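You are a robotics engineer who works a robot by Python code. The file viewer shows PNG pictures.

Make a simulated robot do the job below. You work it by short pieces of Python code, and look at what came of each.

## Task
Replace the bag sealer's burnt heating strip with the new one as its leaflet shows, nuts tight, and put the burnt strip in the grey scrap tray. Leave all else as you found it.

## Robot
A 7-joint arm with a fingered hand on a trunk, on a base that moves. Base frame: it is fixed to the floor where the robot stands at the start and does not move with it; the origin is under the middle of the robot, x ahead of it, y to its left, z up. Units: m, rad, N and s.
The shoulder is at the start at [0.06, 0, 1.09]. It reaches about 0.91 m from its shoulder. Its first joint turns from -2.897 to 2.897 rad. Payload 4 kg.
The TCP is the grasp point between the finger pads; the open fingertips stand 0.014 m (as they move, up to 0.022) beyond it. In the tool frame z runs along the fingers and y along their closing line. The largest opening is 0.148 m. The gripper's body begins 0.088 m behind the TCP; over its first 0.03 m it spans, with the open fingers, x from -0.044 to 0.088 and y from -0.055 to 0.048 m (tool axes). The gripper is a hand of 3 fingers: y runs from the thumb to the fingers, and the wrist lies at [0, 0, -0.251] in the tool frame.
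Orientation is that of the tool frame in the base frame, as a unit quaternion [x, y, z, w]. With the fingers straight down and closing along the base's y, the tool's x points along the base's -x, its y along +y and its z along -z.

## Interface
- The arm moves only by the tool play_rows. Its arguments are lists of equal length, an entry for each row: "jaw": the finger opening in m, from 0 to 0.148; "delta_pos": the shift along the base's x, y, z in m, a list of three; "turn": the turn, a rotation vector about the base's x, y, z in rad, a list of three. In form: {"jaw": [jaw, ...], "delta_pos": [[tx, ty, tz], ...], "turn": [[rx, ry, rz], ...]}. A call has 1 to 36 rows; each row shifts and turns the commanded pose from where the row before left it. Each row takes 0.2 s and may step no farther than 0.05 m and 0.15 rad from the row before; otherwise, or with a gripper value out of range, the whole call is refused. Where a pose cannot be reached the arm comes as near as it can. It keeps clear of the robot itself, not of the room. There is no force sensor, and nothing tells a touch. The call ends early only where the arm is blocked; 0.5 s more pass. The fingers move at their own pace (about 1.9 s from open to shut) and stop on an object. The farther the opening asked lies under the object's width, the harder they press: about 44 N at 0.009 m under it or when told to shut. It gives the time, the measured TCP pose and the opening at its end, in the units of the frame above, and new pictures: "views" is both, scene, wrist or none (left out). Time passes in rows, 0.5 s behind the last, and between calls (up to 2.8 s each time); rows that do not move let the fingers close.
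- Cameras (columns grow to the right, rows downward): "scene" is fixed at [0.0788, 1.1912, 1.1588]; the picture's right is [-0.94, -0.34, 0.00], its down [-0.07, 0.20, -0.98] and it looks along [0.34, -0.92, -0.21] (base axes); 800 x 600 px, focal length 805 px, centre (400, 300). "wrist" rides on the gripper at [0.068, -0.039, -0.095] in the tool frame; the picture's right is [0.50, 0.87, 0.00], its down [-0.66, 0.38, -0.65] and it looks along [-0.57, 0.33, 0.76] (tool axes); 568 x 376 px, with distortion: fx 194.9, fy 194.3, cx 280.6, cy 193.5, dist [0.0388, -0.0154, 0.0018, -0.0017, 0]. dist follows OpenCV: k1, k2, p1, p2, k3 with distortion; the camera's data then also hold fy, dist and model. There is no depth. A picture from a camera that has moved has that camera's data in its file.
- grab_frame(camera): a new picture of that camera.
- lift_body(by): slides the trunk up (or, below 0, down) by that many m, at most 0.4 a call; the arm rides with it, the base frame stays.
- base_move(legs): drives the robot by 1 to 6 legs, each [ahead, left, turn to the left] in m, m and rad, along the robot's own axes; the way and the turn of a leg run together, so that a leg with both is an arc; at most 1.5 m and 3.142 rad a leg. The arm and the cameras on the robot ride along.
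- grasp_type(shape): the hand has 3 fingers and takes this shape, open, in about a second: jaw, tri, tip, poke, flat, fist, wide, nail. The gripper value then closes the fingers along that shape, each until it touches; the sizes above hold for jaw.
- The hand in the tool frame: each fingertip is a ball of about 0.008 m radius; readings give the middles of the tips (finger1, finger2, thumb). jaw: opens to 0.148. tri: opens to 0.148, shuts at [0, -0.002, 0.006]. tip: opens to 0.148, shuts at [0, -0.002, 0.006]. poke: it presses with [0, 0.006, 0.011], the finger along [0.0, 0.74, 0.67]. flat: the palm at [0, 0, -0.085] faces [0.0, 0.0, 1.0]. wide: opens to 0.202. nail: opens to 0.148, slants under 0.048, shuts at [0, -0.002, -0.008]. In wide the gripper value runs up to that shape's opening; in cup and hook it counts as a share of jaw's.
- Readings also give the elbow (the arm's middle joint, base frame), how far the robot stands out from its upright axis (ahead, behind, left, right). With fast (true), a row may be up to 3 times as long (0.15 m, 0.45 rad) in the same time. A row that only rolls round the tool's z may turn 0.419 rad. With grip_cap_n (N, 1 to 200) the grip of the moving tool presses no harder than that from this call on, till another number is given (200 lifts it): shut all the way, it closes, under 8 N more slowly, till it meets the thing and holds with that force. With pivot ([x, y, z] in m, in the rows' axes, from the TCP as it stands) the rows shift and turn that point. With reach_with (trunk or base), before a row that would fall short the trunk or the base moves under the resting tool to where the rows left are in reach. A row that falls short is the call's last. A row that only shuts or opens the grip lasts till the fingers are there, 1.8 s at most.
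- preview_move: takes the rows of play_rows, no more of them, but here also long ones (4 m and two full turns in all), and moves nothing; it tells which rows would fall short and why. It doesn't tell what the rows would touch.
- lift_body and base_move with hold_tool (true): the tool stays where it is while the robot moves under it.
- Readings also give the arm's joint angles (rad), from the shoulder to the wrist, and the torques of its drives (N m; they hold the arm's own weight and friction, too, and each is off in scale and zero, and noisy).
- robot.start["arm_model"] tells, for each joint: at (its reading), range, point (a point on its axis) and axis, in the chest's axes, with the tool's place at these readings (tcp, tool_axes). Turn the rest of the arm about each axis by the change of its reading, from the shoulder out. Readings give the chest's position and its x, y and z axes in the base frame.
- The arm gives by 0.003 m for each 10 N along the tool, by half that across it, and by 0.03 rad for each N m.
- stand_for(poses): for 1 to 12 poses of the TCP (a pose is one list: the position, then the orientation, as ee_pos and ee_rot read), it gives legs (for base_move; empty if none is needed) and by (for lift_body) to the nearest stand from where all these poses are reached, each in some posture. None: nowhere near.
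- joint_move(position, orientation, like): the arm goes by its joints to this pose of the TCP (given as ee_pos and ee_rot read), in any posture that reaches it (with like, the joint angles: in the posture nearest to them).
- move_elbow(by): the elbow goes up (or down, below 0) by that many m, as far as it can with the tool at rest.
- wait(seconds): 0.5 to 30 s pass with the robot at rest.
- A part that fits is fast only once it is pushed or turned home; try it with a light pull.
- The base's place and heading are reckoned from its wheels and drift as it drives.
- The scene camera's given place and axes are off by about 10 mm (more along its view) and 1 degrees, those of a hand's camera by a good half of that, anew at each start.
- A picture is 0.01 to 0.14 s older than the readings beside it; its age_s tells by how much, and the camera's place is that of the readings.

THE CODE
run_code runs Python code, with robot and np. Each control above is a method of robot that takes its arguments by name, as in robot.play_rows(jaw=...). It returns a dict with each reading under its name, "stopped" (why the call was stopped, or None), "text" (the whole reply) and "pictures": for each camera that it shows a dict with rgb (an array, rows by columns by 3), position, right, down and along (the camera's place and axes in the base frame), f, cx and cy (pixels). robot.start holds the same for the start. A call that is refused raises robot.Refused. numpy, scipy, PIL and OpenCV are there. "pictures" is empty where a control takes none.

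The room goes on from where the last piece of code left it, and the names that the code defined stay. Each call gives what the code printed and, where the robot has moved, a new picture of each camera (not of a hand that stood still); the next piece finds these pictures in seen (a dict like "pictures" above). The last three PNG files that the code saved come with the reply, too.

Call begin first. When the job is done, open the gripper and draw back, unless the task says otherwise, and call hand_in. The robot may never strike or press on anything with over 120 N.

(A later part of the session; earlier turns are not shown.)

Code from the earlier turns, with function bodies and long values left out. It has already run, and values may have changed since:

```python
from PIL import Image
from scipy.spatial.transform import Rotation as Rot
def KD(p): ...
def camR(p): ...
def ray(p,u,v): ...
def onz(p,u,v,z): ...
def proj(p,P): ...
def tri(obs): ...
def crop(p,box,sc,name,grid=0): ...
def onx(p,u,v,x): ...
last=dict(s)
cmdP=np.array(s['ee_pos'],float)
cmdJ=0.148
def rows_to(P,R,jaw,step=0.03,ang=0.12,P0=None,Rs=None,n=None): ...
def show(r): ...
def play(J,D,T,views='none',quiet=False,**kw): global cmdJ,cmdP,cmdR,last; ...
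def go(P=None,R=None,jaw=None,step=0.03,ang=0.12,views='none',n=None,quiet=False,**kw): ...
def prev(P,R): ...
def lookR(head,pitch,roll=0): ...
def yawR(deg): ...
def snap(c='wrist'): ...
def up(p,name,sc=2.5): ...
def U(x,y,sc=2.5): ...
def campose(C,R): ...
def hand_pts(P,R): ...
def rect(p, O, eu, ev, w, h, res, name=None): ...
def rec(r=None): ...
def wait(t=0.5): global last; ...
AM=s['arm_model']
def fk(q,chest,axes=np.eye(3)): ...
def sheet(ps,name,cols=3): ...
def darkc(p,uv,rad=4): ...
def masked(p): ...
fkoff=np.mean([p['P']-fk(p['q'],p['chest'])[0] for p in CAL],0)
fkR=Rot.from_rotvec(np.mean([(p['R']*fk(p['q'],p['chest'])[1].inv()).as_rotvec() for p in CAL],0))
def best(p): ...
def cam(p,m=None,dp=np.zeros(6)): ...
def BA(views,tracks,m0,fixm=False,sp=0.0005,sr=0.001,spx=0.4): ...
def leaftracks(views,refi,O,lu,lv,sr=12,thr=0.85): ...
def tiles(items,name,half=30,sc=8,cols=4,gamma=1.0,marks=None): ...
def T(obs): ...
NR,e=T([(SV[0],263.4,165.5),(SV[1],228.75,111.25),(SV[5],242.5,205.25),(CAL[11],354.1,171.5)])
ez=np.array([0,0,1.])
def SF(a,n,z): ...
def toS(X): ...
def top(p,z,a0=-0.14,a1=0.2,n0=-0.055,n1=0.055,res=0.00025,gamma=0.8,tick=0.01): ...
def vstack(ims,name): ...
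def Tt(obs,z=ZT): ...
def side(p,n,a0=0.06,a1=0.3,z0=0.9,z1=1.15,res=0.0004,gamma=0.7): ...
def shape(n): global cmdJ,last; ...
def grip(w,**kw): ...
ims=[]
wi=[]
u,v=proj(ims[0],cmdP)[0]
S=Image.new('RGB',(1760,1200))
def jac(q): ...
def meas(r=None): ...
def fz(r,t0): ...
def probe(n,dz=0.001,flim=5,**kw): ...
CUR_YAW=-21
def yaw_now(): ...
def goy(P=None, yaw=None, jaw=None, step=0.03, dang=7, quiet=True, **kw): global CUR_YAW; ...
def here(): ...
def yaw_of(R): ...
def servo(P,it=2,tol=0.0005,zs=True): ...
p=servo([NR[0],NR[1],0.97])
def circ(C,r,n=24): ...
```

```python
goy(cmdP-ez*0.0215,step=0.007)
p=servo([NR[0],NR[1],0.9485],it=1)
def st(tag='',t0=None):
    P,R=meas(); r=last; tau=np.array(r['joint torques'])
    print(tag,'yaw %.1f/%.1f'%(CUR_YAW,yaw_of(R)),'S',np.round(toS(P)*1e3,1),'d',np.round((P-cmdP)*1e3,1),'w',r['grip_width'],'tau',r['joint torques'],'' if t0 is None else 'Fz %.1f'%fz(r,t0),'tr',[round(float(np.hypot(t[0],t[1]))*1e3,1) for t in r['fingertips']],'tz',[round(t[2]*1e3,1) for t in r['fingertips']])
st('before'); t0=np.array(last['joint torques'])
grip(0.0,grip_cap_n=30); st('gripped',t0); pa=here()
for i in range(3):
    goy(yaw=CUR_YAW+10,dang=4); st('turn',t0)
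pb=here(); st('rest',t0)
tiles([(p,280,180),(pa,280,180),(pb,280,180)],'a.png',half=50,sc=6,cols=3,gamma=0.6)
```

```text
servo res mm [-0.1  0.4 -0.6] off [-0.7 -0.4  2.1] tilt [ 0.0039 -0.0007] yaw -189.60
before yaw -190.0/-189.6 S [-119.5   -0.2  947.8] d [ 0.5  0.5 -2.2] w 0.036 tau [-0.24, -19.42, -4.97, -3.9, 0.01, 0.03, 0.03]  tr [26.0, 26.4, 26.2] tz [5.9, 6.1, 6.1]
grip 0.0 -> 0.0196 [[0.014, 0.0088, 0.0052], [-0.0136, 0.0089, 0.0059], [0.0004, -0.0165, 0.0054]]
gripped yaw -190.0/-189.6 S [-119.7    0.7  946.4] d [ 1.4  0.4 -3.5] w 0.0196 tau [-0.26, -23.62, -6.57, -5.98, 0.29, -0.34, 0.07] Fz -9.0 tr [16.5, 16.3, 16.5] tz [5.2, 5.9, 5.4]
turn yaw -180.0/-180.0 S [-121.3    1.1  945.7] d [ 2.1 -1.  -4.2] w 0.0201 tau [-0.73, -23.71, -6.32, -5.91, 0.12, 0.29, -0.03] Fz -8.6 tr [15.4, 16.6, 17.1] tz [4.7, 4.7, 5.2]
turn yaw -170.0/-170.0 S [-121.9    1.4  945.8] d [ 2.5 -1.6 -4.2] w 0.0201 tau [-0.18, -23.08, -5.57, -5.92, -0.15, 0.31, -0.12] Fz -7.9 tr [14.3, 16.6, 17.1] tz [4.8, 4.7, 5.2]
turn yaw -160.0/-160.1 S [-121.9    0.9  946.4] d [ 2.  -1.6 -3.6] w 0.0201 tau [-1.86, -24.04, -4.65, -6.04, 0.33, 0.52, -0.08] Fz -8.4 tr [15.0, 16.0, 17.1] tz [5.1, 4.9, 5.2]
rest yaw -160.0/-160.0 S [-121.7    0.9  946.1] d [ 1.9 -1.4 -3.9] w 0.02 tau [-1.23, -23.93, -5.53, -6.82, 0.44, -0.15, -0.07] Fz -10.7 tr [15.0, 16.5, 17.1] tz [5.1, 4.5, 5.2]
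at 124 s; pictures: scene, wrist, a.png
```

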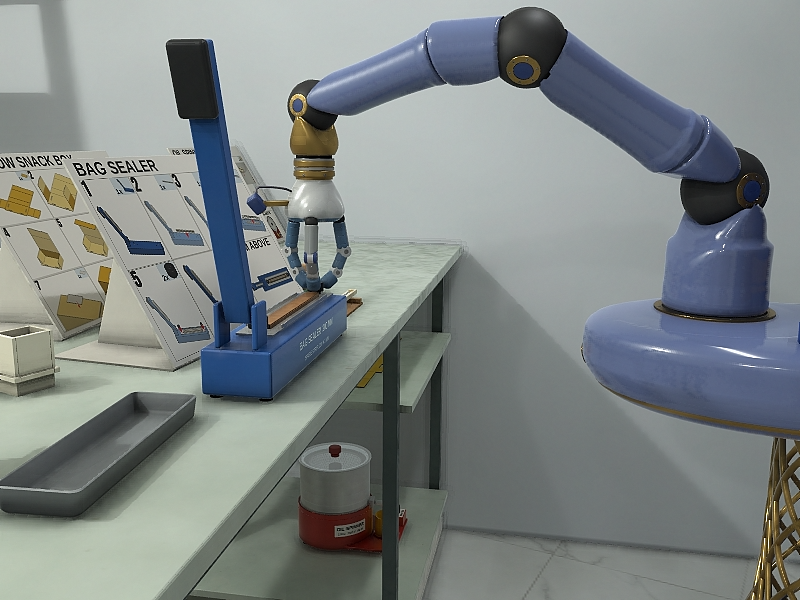

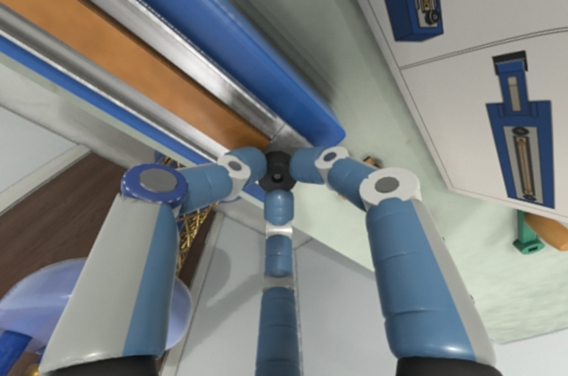

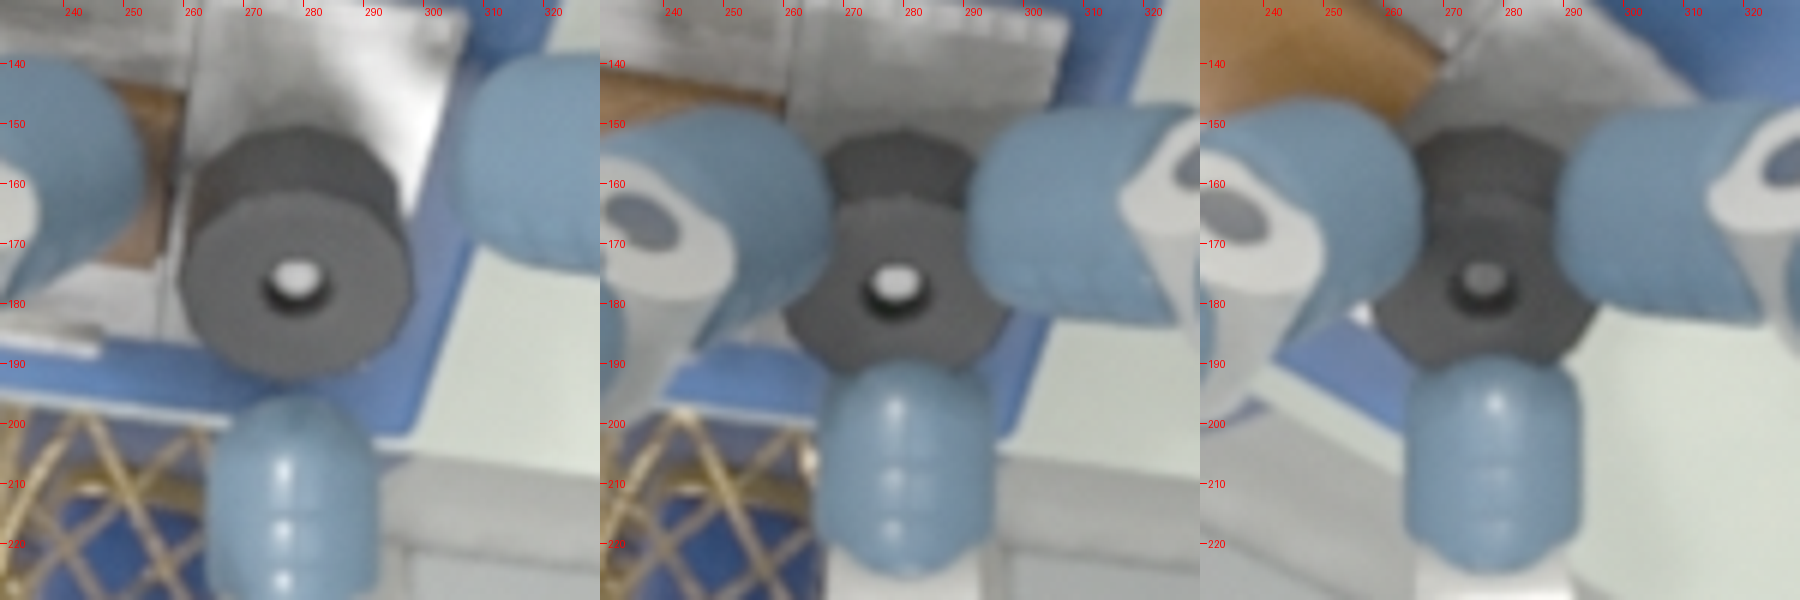

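```python
ps=[pb]
for i in range(4):
    goy(cmdP+ez*0.0001,yaw=CUR_YAW+45,dang=6); ps.append(here()); st('turn',t0)
tiles([(p,280,175) for p in ps],'a.png',half=32,sc=8,cols=3,gamma=0.5)
```

```text
turn yaw -115.0/-114.7 S [-122.1    1.5  946.9] d [ 2.6 -1.7 -3.2] w 0.0198 tau [-1.6, -23.66, -3.89, -6.55, 0.32, 0.71, -0.05] Fz -9.0 tr [16.5, 14.7, 18.8] tz [5.3, 5.3, 5.3]
turn yaw -70.0/-69.6 S [-120.2    0.9  948.1] d [ 1.7  0.  -2. ] w 0.0198 tau [-0.21, -23.65, -4.07, -6.23, -0.27, 0.99, -0.03] Fz -7.9 tr [15.7, 15.3, 17.0] tz [4.8, 5.3, 4.7]
turn yaw -25.0/-24.7 S [-119.1    0.7  948.1] d [ 1.3  1.  -2.1] w 0.0199 tau [1.06, -23.94, -4.28, -7.12, -0.61, 0.16, -0.01] Fz -10.0 tr [15.7, 15.3, 17.0] tz [4.8, 4.8, 4.7]
turn yaw 20.0/20.3 S [-118.8   -0.6  947.6] d [-0.   1.1 -2.7] w 0.0199 tau [2.17, -24.72, -4.17, -8.54, -0.91, -0.65, -0.02] Fz -13.6 tr [15.7, 15.3, 17.0] tz [4.8, 4.8, 4.7]
at 134 s; pictures: scene, wrist, a.png
```

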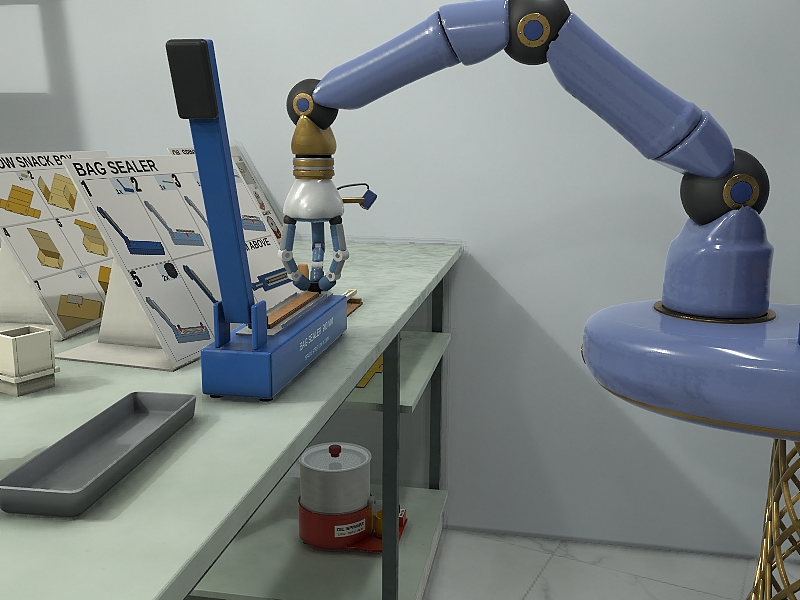

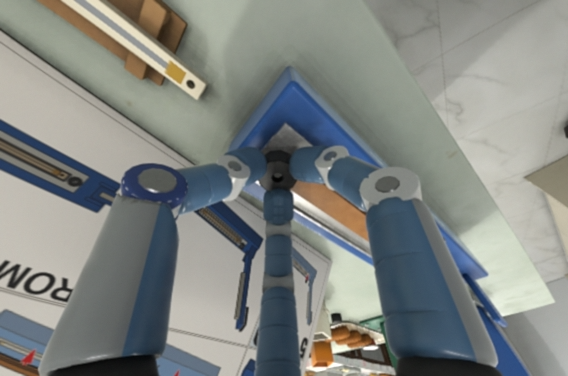

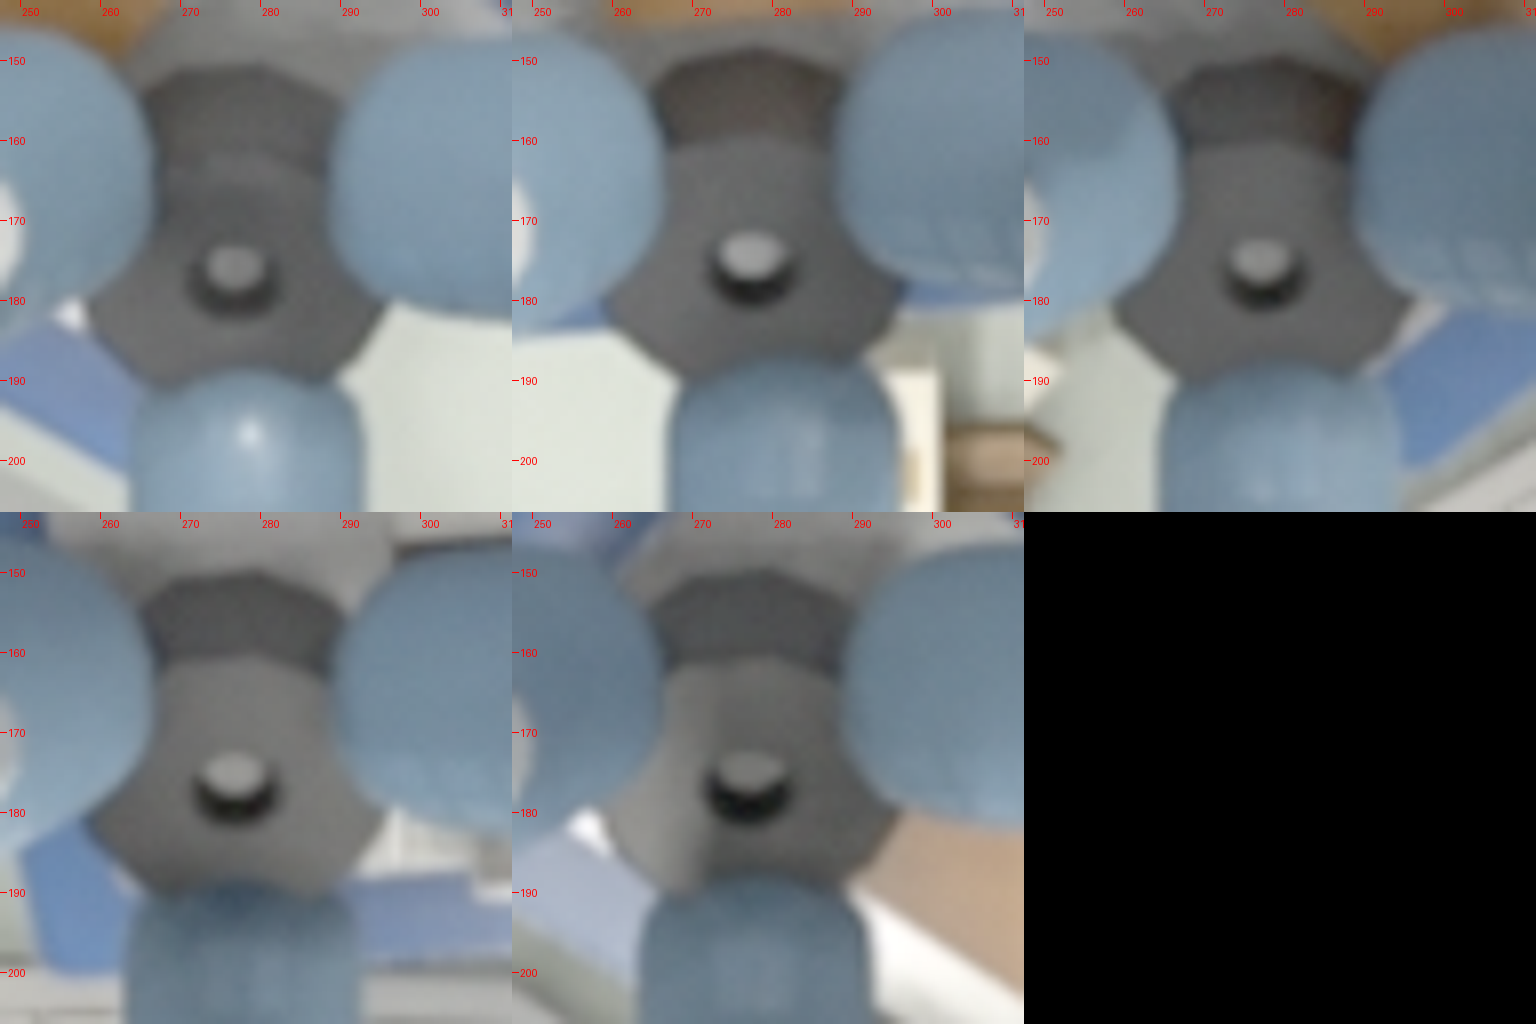

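```python
TURNED_R=210
grip(0.034); st('open')
goy(yaw=-200,dang=8)
p=servo([NR[0],NR[1],0.9485],it=2); st('before'); t0=np.array(last['joint torques'])
grip(0.0,grip_cap_n=20); st('gripped',t0); ps=[p]
for i in range(5):
    goy(yaw=CUR_YAW+45,dang=6); ps.append(here()); st('turn',t0); TURNED_R+=45
tiles([(p,280,175) for p in ps],'a.png',half=32,sc=8,cols=3,gamma=0.5)
```

```text
grip 0.034 -> 0.0326 [[0.0206, 0.0124, 0.006], [-0.0226, 0.0121, 0.0064], [0.0001, -0.0251, 0.0061]]
open yaw 20.0/20.2 S [-120.7    0.2  949.6] d [ 1.1 -0.6 -0.8] w 0.0326 tau [-0.07, -19.81, -1.53, -5.65, 0.0, 0.08, 0.01]  tr [24.0, 25.6, 25.1] tz [6.0, 6.4, 6.1]
servo res mm [-0.1 -0.7  0. ] off [-1.5  0.2  1.9] tilt [ 0.0026 -0.0004] yaw -199.97
before yaw -200.0/-200.0 S [-120.7    0.   948.2] d [ 1.7 -0.  -2.2] w 0.0326 tau [-0.25, -19.42, -5.03, -4.03, 0.01, 0.03, 0.0]  tr [24.0, 25.6, 25.1] tz [6.0, 6.4, 6.1]
grip 0.0 -> 0.018 [[0.0143, 0.0092, 0.0053], [-0.0137, 0.0082, 0.0046], [0.0004, -0.017, 0.0056]]
gripped yaw -200.0/-200.0 S [-120.4   -0.4  947.4] d [ 1.2  0.2 -3. ] w 0.018 tau [0.82, -21.03, -6.61, -3.88, -0.62, 0.16, -0.01] Fz -1.2 tr [17.0, 16.0, 17.0] tz [5.3, 4.6, 5.6]
turn yaw -155.0/-155.2 S [-121.8   -0.1  948.1] d [ 1.8 -1.2 -2.3] w 0.0177 tau [-1.46, -21.82, -4.37, -5.19, 0.17, 0.83, -0.03] Fz -4.4 tr [17.3, 15.6, 17.0] tz [6.0, 5.7, 5.6]
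turn yaw -110.0/-110.0 S [-121.5    0.8  948.2] d [ 2.6 -0.7 -2.2] w 0.0177 tau [-0.11, -21.37, -4.46, -5.11, -0.29, 0.59, -0.01] Fz -3.8 tr [16.5, 15.9, 17.0] tz [4.3, 5.5, 5.6]
turn yaw -65.0/-65.0 S [-120.7    1.2  948.4] d [ 2.9  0.2 -2. ] w 0.0177 tau [1.25, -20.55, -4.45, -4.16, -0.87, 0.82, -0.01] Fz -0.8 tr [16.6, 15.8, 17.0] tz [6.1, 6.5, 5.6]
turn yaw -20.0/-20.0 S [-119.2    1.   948.9] d [ 2.4  1.6 -1.6] w 0.0177 tau [2.32, -21.99, -4.88, -5.76, -1.15, 0.25, 0.01] Fz -5.5 tr [16.6, 15.3, 17.0] tz [6.1, 5.5, 5.6]
turn yaw 25.0/25.0 S [-119.3   -0.1  949.4] d [ 1.3  1.3 -1. ] w 0.0176 tau [1.63, -21.36, -3.37, -5.67, -0.88, 0.39, 0.0] Fz -4.7 tr [17.5, 16.7, 17.0] tz [5.0, 6.6, 5.6]
at 159 s; pictures: scene, wrist, a.png
```

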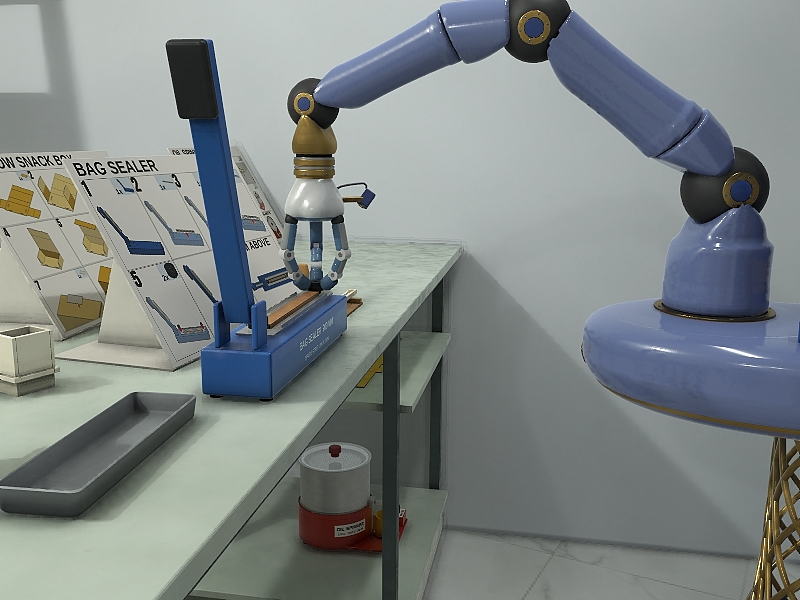

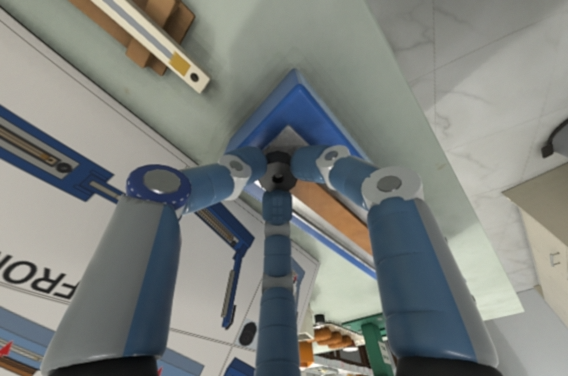

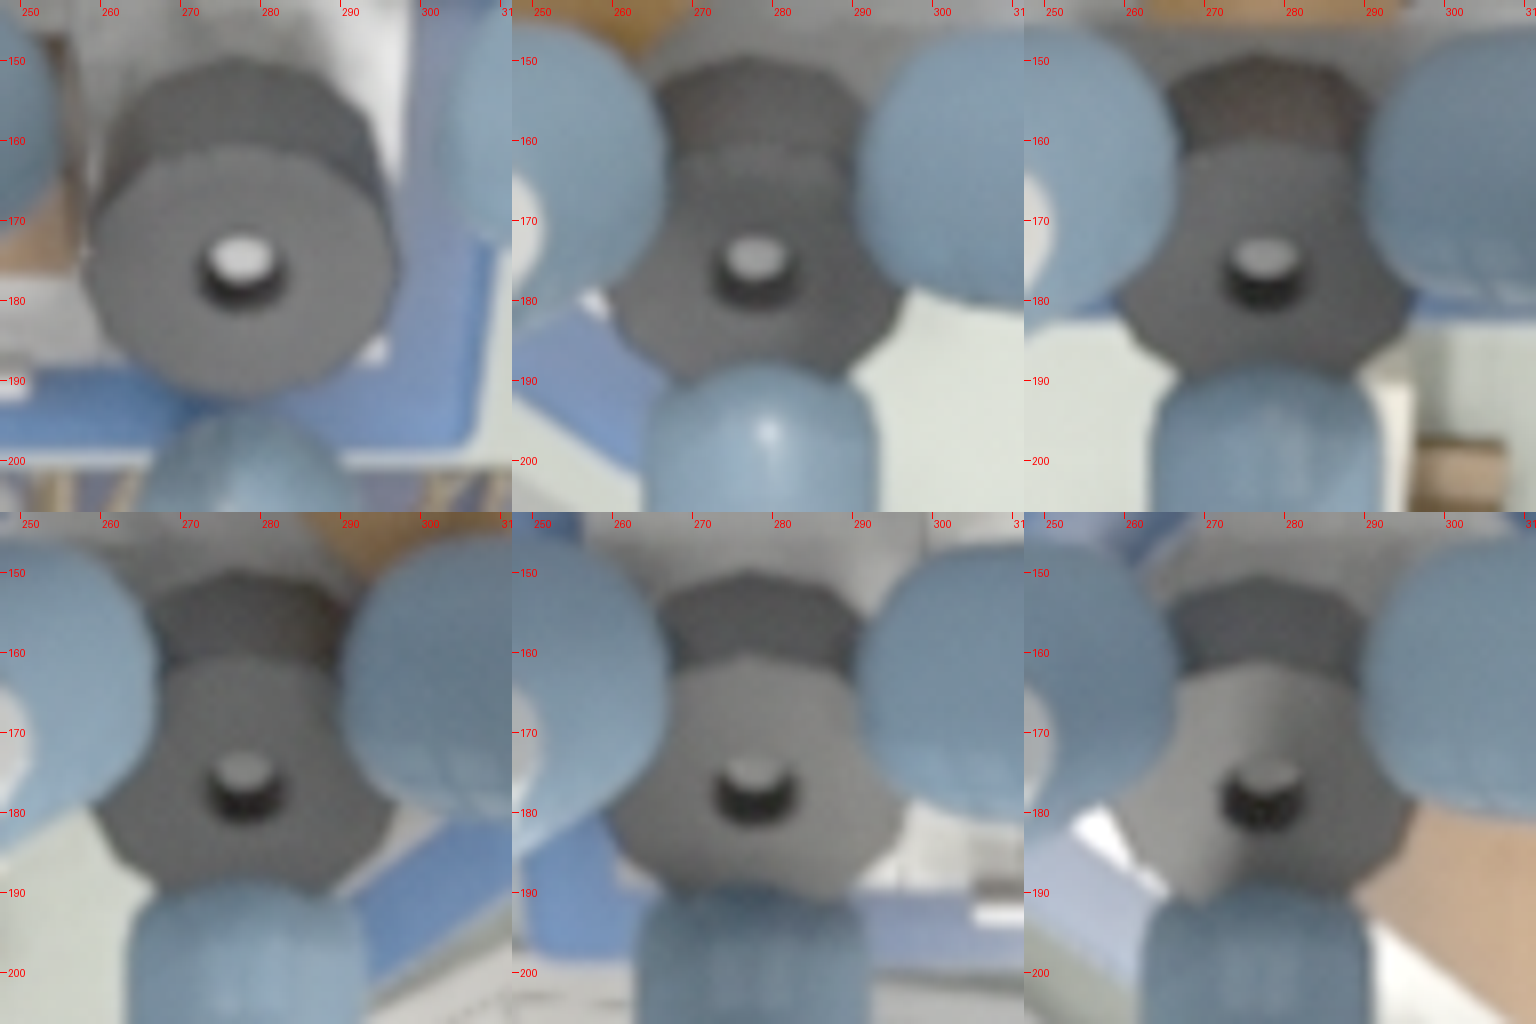

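```python
for i in range(3):
    goy(cmdP+ez*0.001); st('pull',t0)
    if fz(last,t0)<-11: break
```

```text
pull yaw 25.0/25.0 S [-119.3   -0.4  949.1] d [ 1.   1.2 -2.4] w 0.0176 tau [1.76, -21.16, -3.19, -5.7, -0.9, 0.41, 0.01] Fz -4.7 tr [17.5, 16.7, 17.0] tz [5.0, 6.6, 5.6]
pull yaw 25.0/25.0 S [-119.2   -0.2  949.5] d [ 1.2  1.4 -2.9] w 0.0178 tau [2.54, -23.66, -3.94, -6.92, -1.15, 0.38, 0.0] Fz -8.9 tr [16.4, 16.7, 17.0] tz [6.9, 6.6, 5.6]
pull yaw 25.0/25.0 S [-119.1   -0.4  949.7] d [ 1.   1.4 -3.8] w 0.0178 tau [1.38, -25.08, -3.81, -7.7, -0.96, 0.52, 0.01] Fz -11.5 tr [16.4, 16.7, 17.0] tz [6.9, 6.6, 5.6]
at 160 s; pictures: scene, wrist
```

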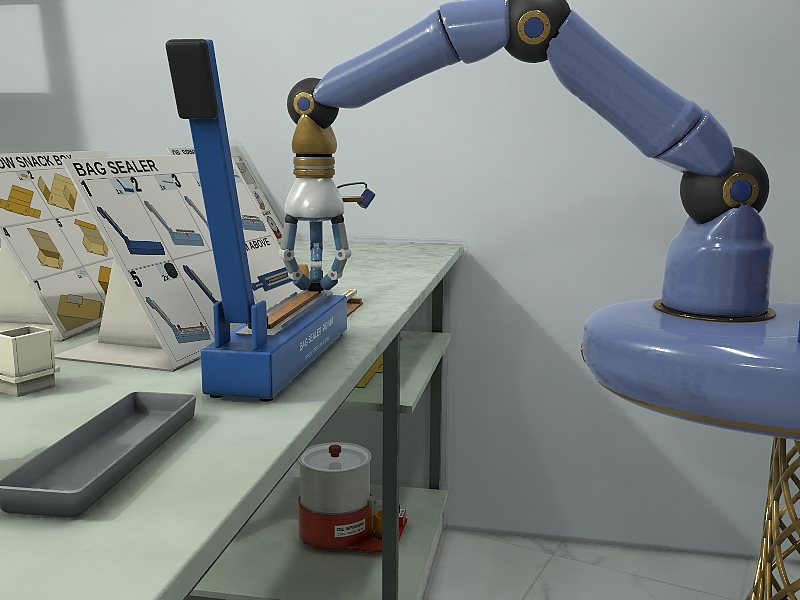

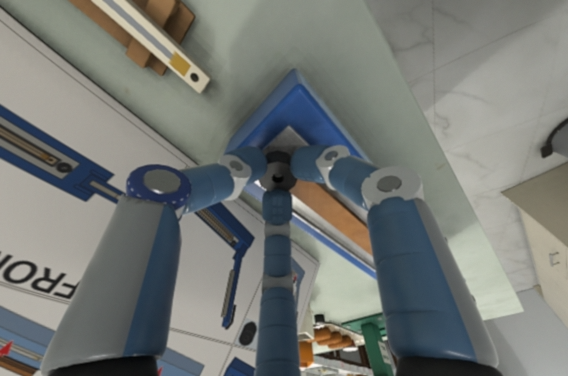

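```python
goy(cmdP-ez*0.003)
grip(0.034); goy(yaw=-200,dang=8)
p=servo([NR[0],NR[1],0.9490],it=2); st('before'); t0=np.array(last['joint torques'])
grip(0.0,grip_cap_n=20); st('gripped',t0); ps=[p]
goy(cmdP+ez*0.0025)
for i in range(8):
    goy(cmdP+ez*0.0001,yaw=CUR_YAW+30,dang=6); ps.append(here()); st('turn %d'%(TURNED_R+30),t0); TURNED_R+=30
tiles([(p,280,175) for p in ps],'a.png',half=32,sc=6,cols=3,gamma=0.5)
```

```text
grip 0.034 -> 0.0335 [[0.021, 0.0128, 0.006], [-0.0215, 0.0118, 0.0068], [-0.0009, -0.0256, 0.006]]
servo res mm [-0.5 -0.8 -0.4] off [-1.   1.2  1.2] tilt [0.0017 0.0015] yaw -200.18
before yaw -200.0/-200.2 S [-120.3   -0.9  948.5] d [ 0.7 -0.8 -1.3] w 0.0335 tau [-0.21, -19.16, -5.11, -4.21, 0.02, 0.04, 0.03]  tr [24.9, 24.5, 25.6] tz [6.5, 6.8, 6.0]
grip 0.0 -> 0.02 [[0.0148, 0.0094, 0.0066], [-0.0142, 0.0075, 0.0048], [0.0001, -0.0184, 0.005]]
gripped yaw -200.0/-200.2 S [-120.    -0.9  948.4] d [ 0.7 -0.6 -1.4] w 0.02 tau [-1.21, -20.48, -4.9, -4.18, 0.3, 0.17, -0.02] Fz -0.8 tr [17.5, 16.1, 18.4] tz [6.6, 4.8, 5.0]
turn 465 yaw -170.0/-170.5 S [-119.5   -0.   947.4] d [ 1.4  0.1 -5. ] w 0.0192 tau [-1.89, -22.3, -4.38, -5.91, 0.72, 0.26, 0.01] Fz -6.3 tr [17.5, 16.1, 17.0] tz [6.6, 4.8, 4.8]
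turn 495 yaw -140.0/-140.3 S [-121.     0.4  948.6] d [ 2.1 -1.3 -3.9] w 0.0193 tau [-1.86, -22.45, -4.06, -5.43, 0.36, 0.94, 0.0] Fz -4.9 tr [17.5, 16.1, 17.0] tz [6.6, 5.1, 4.8]
turn 525 yaw -110.0/-110.0 S [-120.6    1.1  949. ] d [ 2.7 -0.8 -3.6] w 0.0189 tau [-2.05, -23.13, -3.2, -6.16, 0.47, 1.03, -0.01] Fz -6.9 tr [17.5, 15.7, 16.7] tz [6.6, 5.4, 5.7]
turn 555 yaw -80.0/-80.0 S [-120.4    1.7  949.5] d [ 3.3 -0.5 -3.2] w 0.0188 tau [-0.13, -21.71, -3.89, -5.33, -0.26, 0.72, -0.01] Fz -4.0 tr [16.1, 15.7, 16.7] tz [6.5, 5.4, 5.7]
turn 585 yaw -50.0/-49.9 S [-119.4    2.3  948.9] d [ 3.7  0.7 -3.9] w 0.0188 tau [-0.22, -21.84, -3.22, -5.66, -0.15, 0.68, 0.0] Fz -4.7 tr [16.1, 15.7, 17.8] tz [6.5, 5.4, 6.3]
turn 615 yaw -20.0/-19.9 S [-119.     1.6  949. ] d [ 3.   0.9 -3.9] w 0.0188 tau [0.85, -22.11, -3.51, -5.88, -0.59, 0.52, -0.01] Fz -5.4 tr [16.1, 15.4, 17.8] tz [6.5, 5.5, 6.3]
turn 645 yaw 10.0/10.0 S [-118.9    0.9  949.2] d [ 2.2  0.9 -3.8] w 0.0186 tau [1.49, -22.71, -3.71, -6.43, -0.75, 0.25, -0.01] Fz -7.0 tr [16.1, 16.0, 17.8] tz [6.5, 4.8, 6.3]
turn 675 yaw 40.0/40.1 S [-119.4   -0.4  949.3] d [ 1.1  0.2 -3.8] w 0.0186 tau [0.95, -22.7, -2.44, -7.45, -0.46, -0.35, -0.01] Fz -9.3 tr [16.6, 16.0, 17.8] tz [5.9, 4.8, 6.3]
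at 189 s; pictures: scene, wrist, a.png
```

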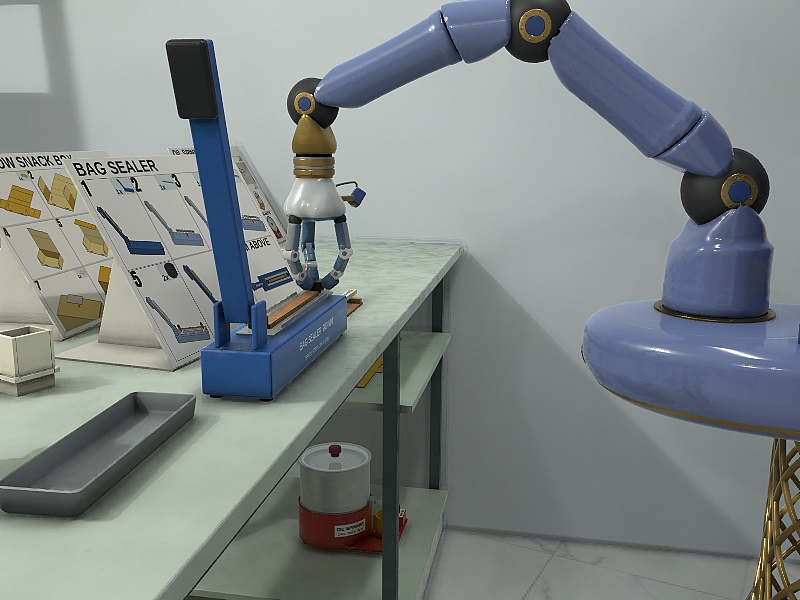

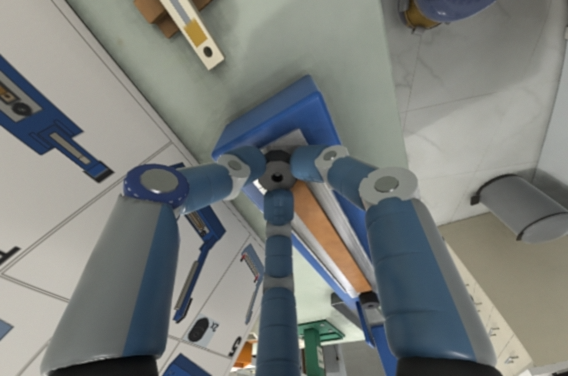

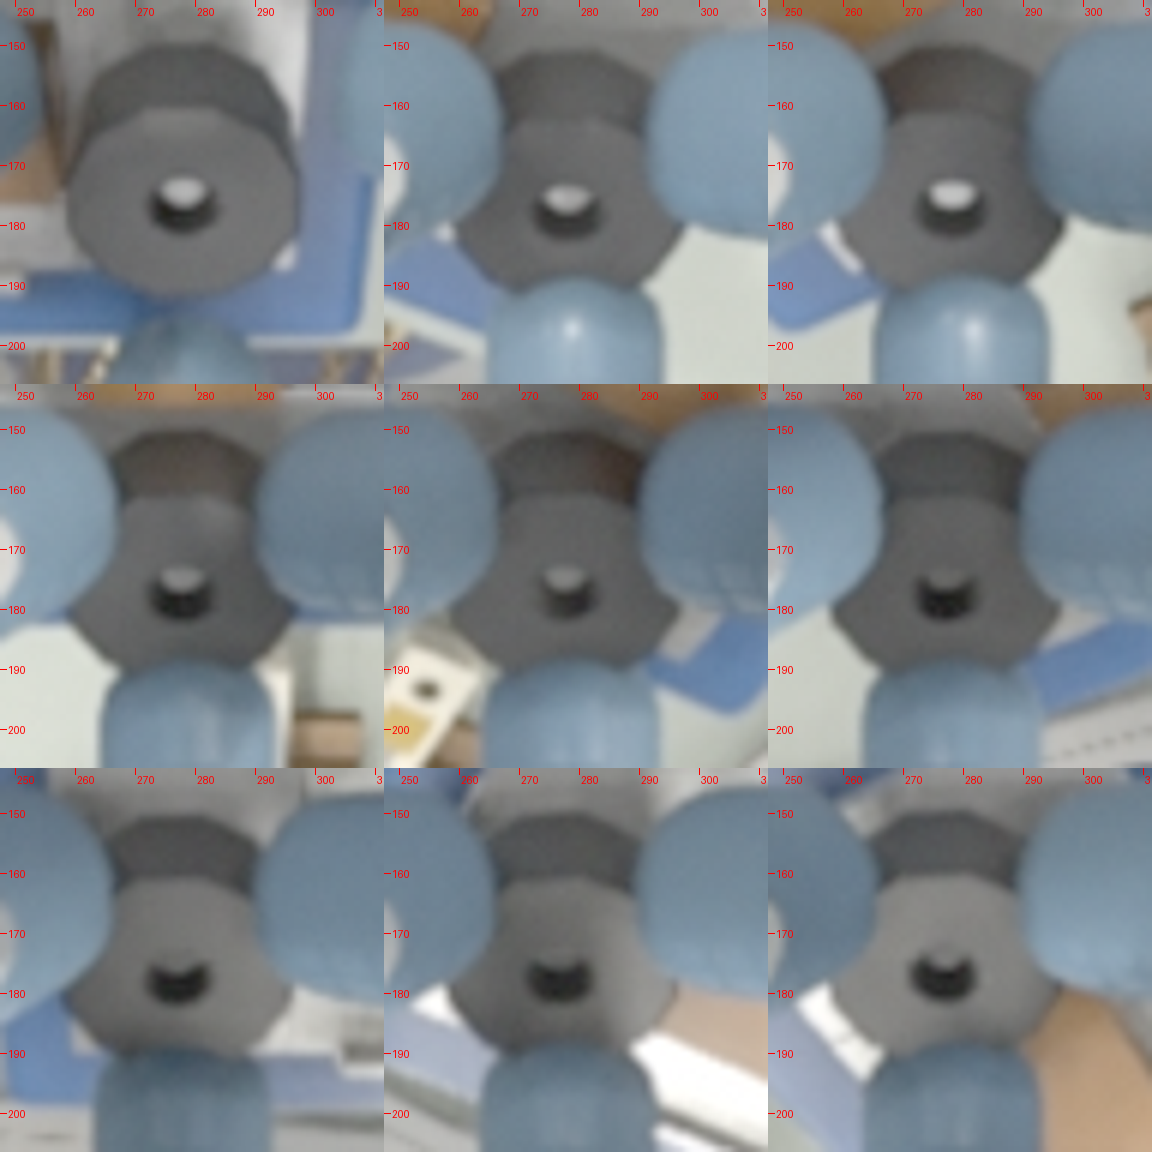

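```python
goy(cmdP-ez*0.002)
grip(0.034); goy(yaw=-200,dang=8)
p=servo([NR[0],NR[1],0.9495],it=2); st('before'); t0=np.array(last['joint torques'])
grip(0.0,grip_cap_n=20); st('gripped',t0); ps=[p]
goy(cmdP+ez*0.003)
for i in range(8):
    goy(cmdP+ez*0.0001,yaw=CUR_YAW+30,dang=6); ps.append(here()); st('turn %d'%(TURNED_R+30),t0); TURNED_R+=30
tiles([(p,280,175) for p in ps],'a.png',half=32,sc=6,cols=3,gamma=0.5)
```

```text
grip 0.034 -> 0.0362 [[0.0222, 0.013, 0.0062], [-0.0224, 0.0118, 0.0049], [0.0001, -0.0256, 0.0062]]
servo res mm [0.9 0.7 0.5] off [-1.8  0.1  0.9] tilt [-0.0003  0.0042] yaw -200.14
before yaw -200.0/-200.1 S [-119.     0.5  949.8] d [ 1.3  0.4 -1.1] w 0.0362 tau [-0.21, -19.54, -5.03, -4.16, 0.03, 0.04, 0.02]  tr [25.7, 25.3, 25.6] tz [6.2, 4.9, 6.2]
grip 0.0 -> 0.0196 [[0.015, 0.0091, 0.0064], [-0.0147, 0.0082, 0.0048], [0.0, -0.016, 0.0052]]
gripped yaw -200.0/-200.1 S [-119.     0.7  949.6] d [ 1.4  0.5 -1.3] w 0.0196 tau [-0.12, -20.0, -5.45, -4.09, -0.11, 0.12, 0.02] Fz -0.3 tr [17.5, 16.8, 16.0] tz [6.4, 4.8, 5.2]
turn 705 yaw -170.0/-170.3 S [-119.5    0.8  951.3] d [ 1.6 -0.1 -2.7] w 0.0194 tau [-0.27, -20.78, -5.37, -5.49, 0.25, -0.36, 0.02] Fz -4.4 tr [16.1, 16.8, 15.6] tz [5.9, 4.8, 5.1]
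turn 735 yaw -140.0/-140.0 S [-119.3   -0.7  951.1] d [ 0.  -0.1 -3. ] w 0.02 tau [0.27, -19.94, -4.72, -5.87, 0.28, -0.97, -0.03] Fz -4.6 tr [17.5, 16.8, 15.6] tz [6.1, 4.8, 5.1]
turn 765 yaw -110.0/-110.0 S [-119.9   -0.1  954.3] d [ 0.8 -0.6  0. ] w 0.019 tau [-1.04, -16.08, -1.85, -3.44, 0.37, -0.05, 0.01] Fz 4.4 tr [12.5, 14.0, 11.2] tz [4.2, 4.3, 2.7]
turn 795 yaw -80.0/-80.0 S [-119.6    0.4  954.6] d [ 1.2 -0.2  0.3] w 0.019 tau [-0.98, -15.68, -1.69, -4.07, 0.33, -0.03, 0.03] Fz 2.8 tr [12.5, 14.0, 11.2] tz [4.2, 4.3, 2.7]
turn 825 yaw -50.0/-50.2 S [-120.     0.3  954.6] d [ 1.1 -0.6  0.2] w 0.0189 tau [-0.09, -17.45, -2.27, -4.77, -0.04, -0.28, 0.0] Fz -0.1 tr [12.5, 14.0, 11.2] tz [4.2, 4.3, 2.7]
turn 855 yaw -20.0/-20.1 S [-120.4   -0.3  954.9] d [ 0.7 -1.1  0.3] w 0.0189 tau [-0.07, -15.67, -1.65, -4.1, -0.03, -0.28, -0.03] Fz 2.4 tr [12.5, 14.0, 11.2] tz [4.2, 4.3, 2.7]
turn 885 yaw 10.0/10.1 S [-119.8   -0.9  954.2] d [-0.  -0.6 -0.4] w 0.0189 tau [0.41, -16.37, -1.87, -4.55, -0.23, -0.47, 0.0] Fz 0.9 tr [12.5, 14.0, 11.2] tz [4.2, 4.3, 2.7]
turn 915 yaw 40.0/40.2 S [-119.9   -0.6  954.3] d [ 0.3 -0.7 -0.4] w 0.0187 tau [0.98, -16.1, -1.92, -4.63, -0.52, -0.54, -0.01] Fz 0.7 tr [12.5, 14.0, 11.2] tz [4.2, 4.3, 2.7]
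at 217 s; pictures: scene, wrist, a.png
```

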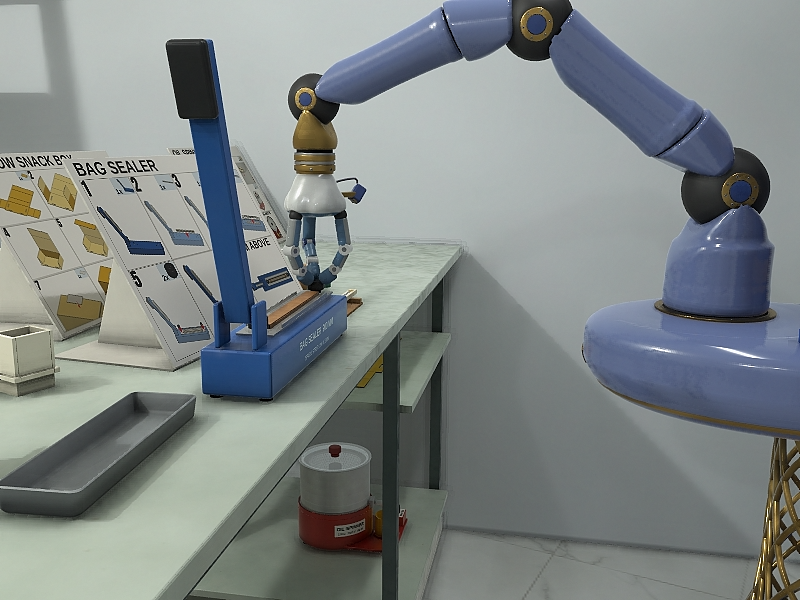

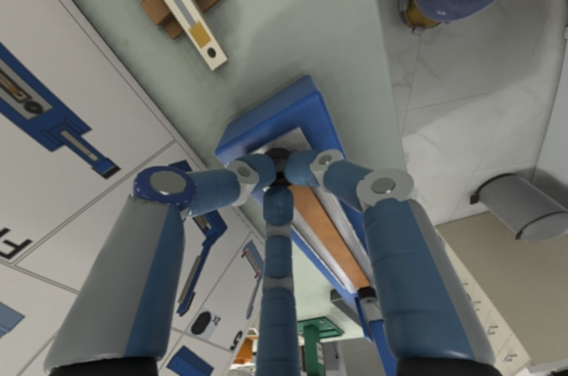

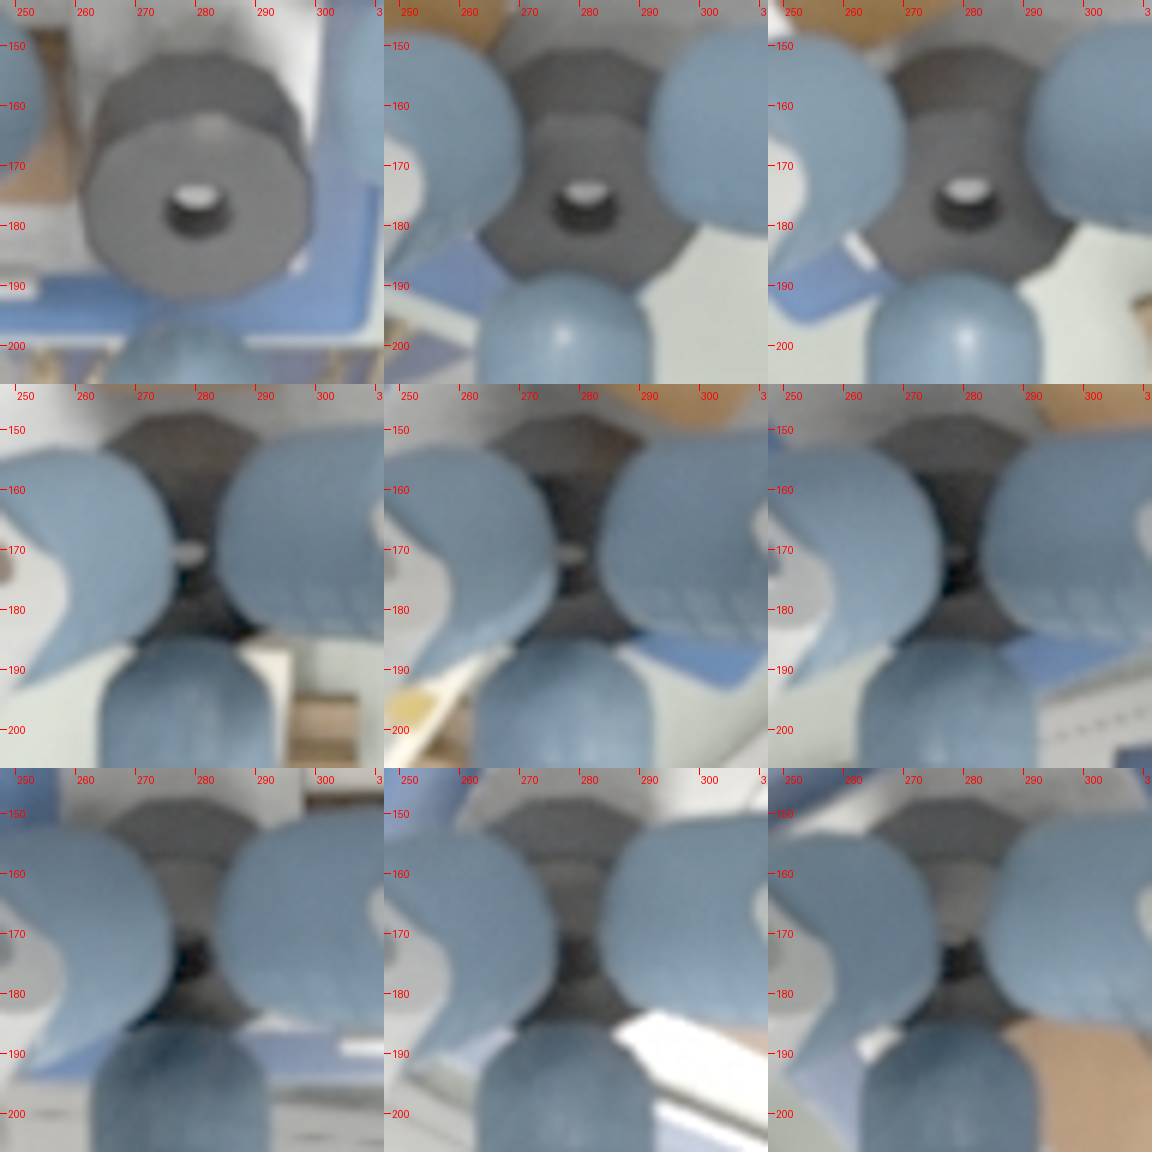

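```python
grip(0.036); st('open'); p=here()
def ballmarks(p,rad=0.008):
    c=cam(p); out=[]
    for t in p['tips']:
        X=p['bP']+p['bR'].apply(t); v=X-c['position']; v/=np.linalg.norm(v); e1=np.cross(v,ez);e1/=np.linalg.norm(e1);e2=np.cross(v,e1)
        out+=[X]+[X+rad*(np.cos(a)*e1+np.sin(a)*e2) for a in np.linspace(0,6.283,24,endpoint=False)]
    return np.array(out)
tiles([(p,280,175)],'a.png',half=70,cols=1,gamma=0.6,marks=np.vstack([ballmarks(p),circ(NR+ez*0.002,0.012)]))
tiles([(ps[1],280,175)],'b.png',half=70,cols=1,gamma=0.6,marks=np.vstack([ballmarks(ps[1]),circ(NR+ez*0.002,0.012)]))
sc=snap('scene'); crop(sc,(270,220,370,320),10,'c.png')
```

```text
grip 0.036 -> 0.0367 [[0.0231, 0.0123, 0.0062], [-0.0236, 0.0129, 0.0065], [0.0009, -0.0257, 0.006]]
open yaw 40.0/40.0 S [-120.7   -0.   951.4] d [ 1.  -1.3 -3.3] w 0.0367 tau [-0.28, -19.64, -1.11, -5.86, -0.04, 0.06, 0.04]  tr [26.2, 26.9, 25.7] tz [6.2, 6.5, 6.0]
at 219 s; pictures: scene, wrist, a.png, b.png, c.png
```

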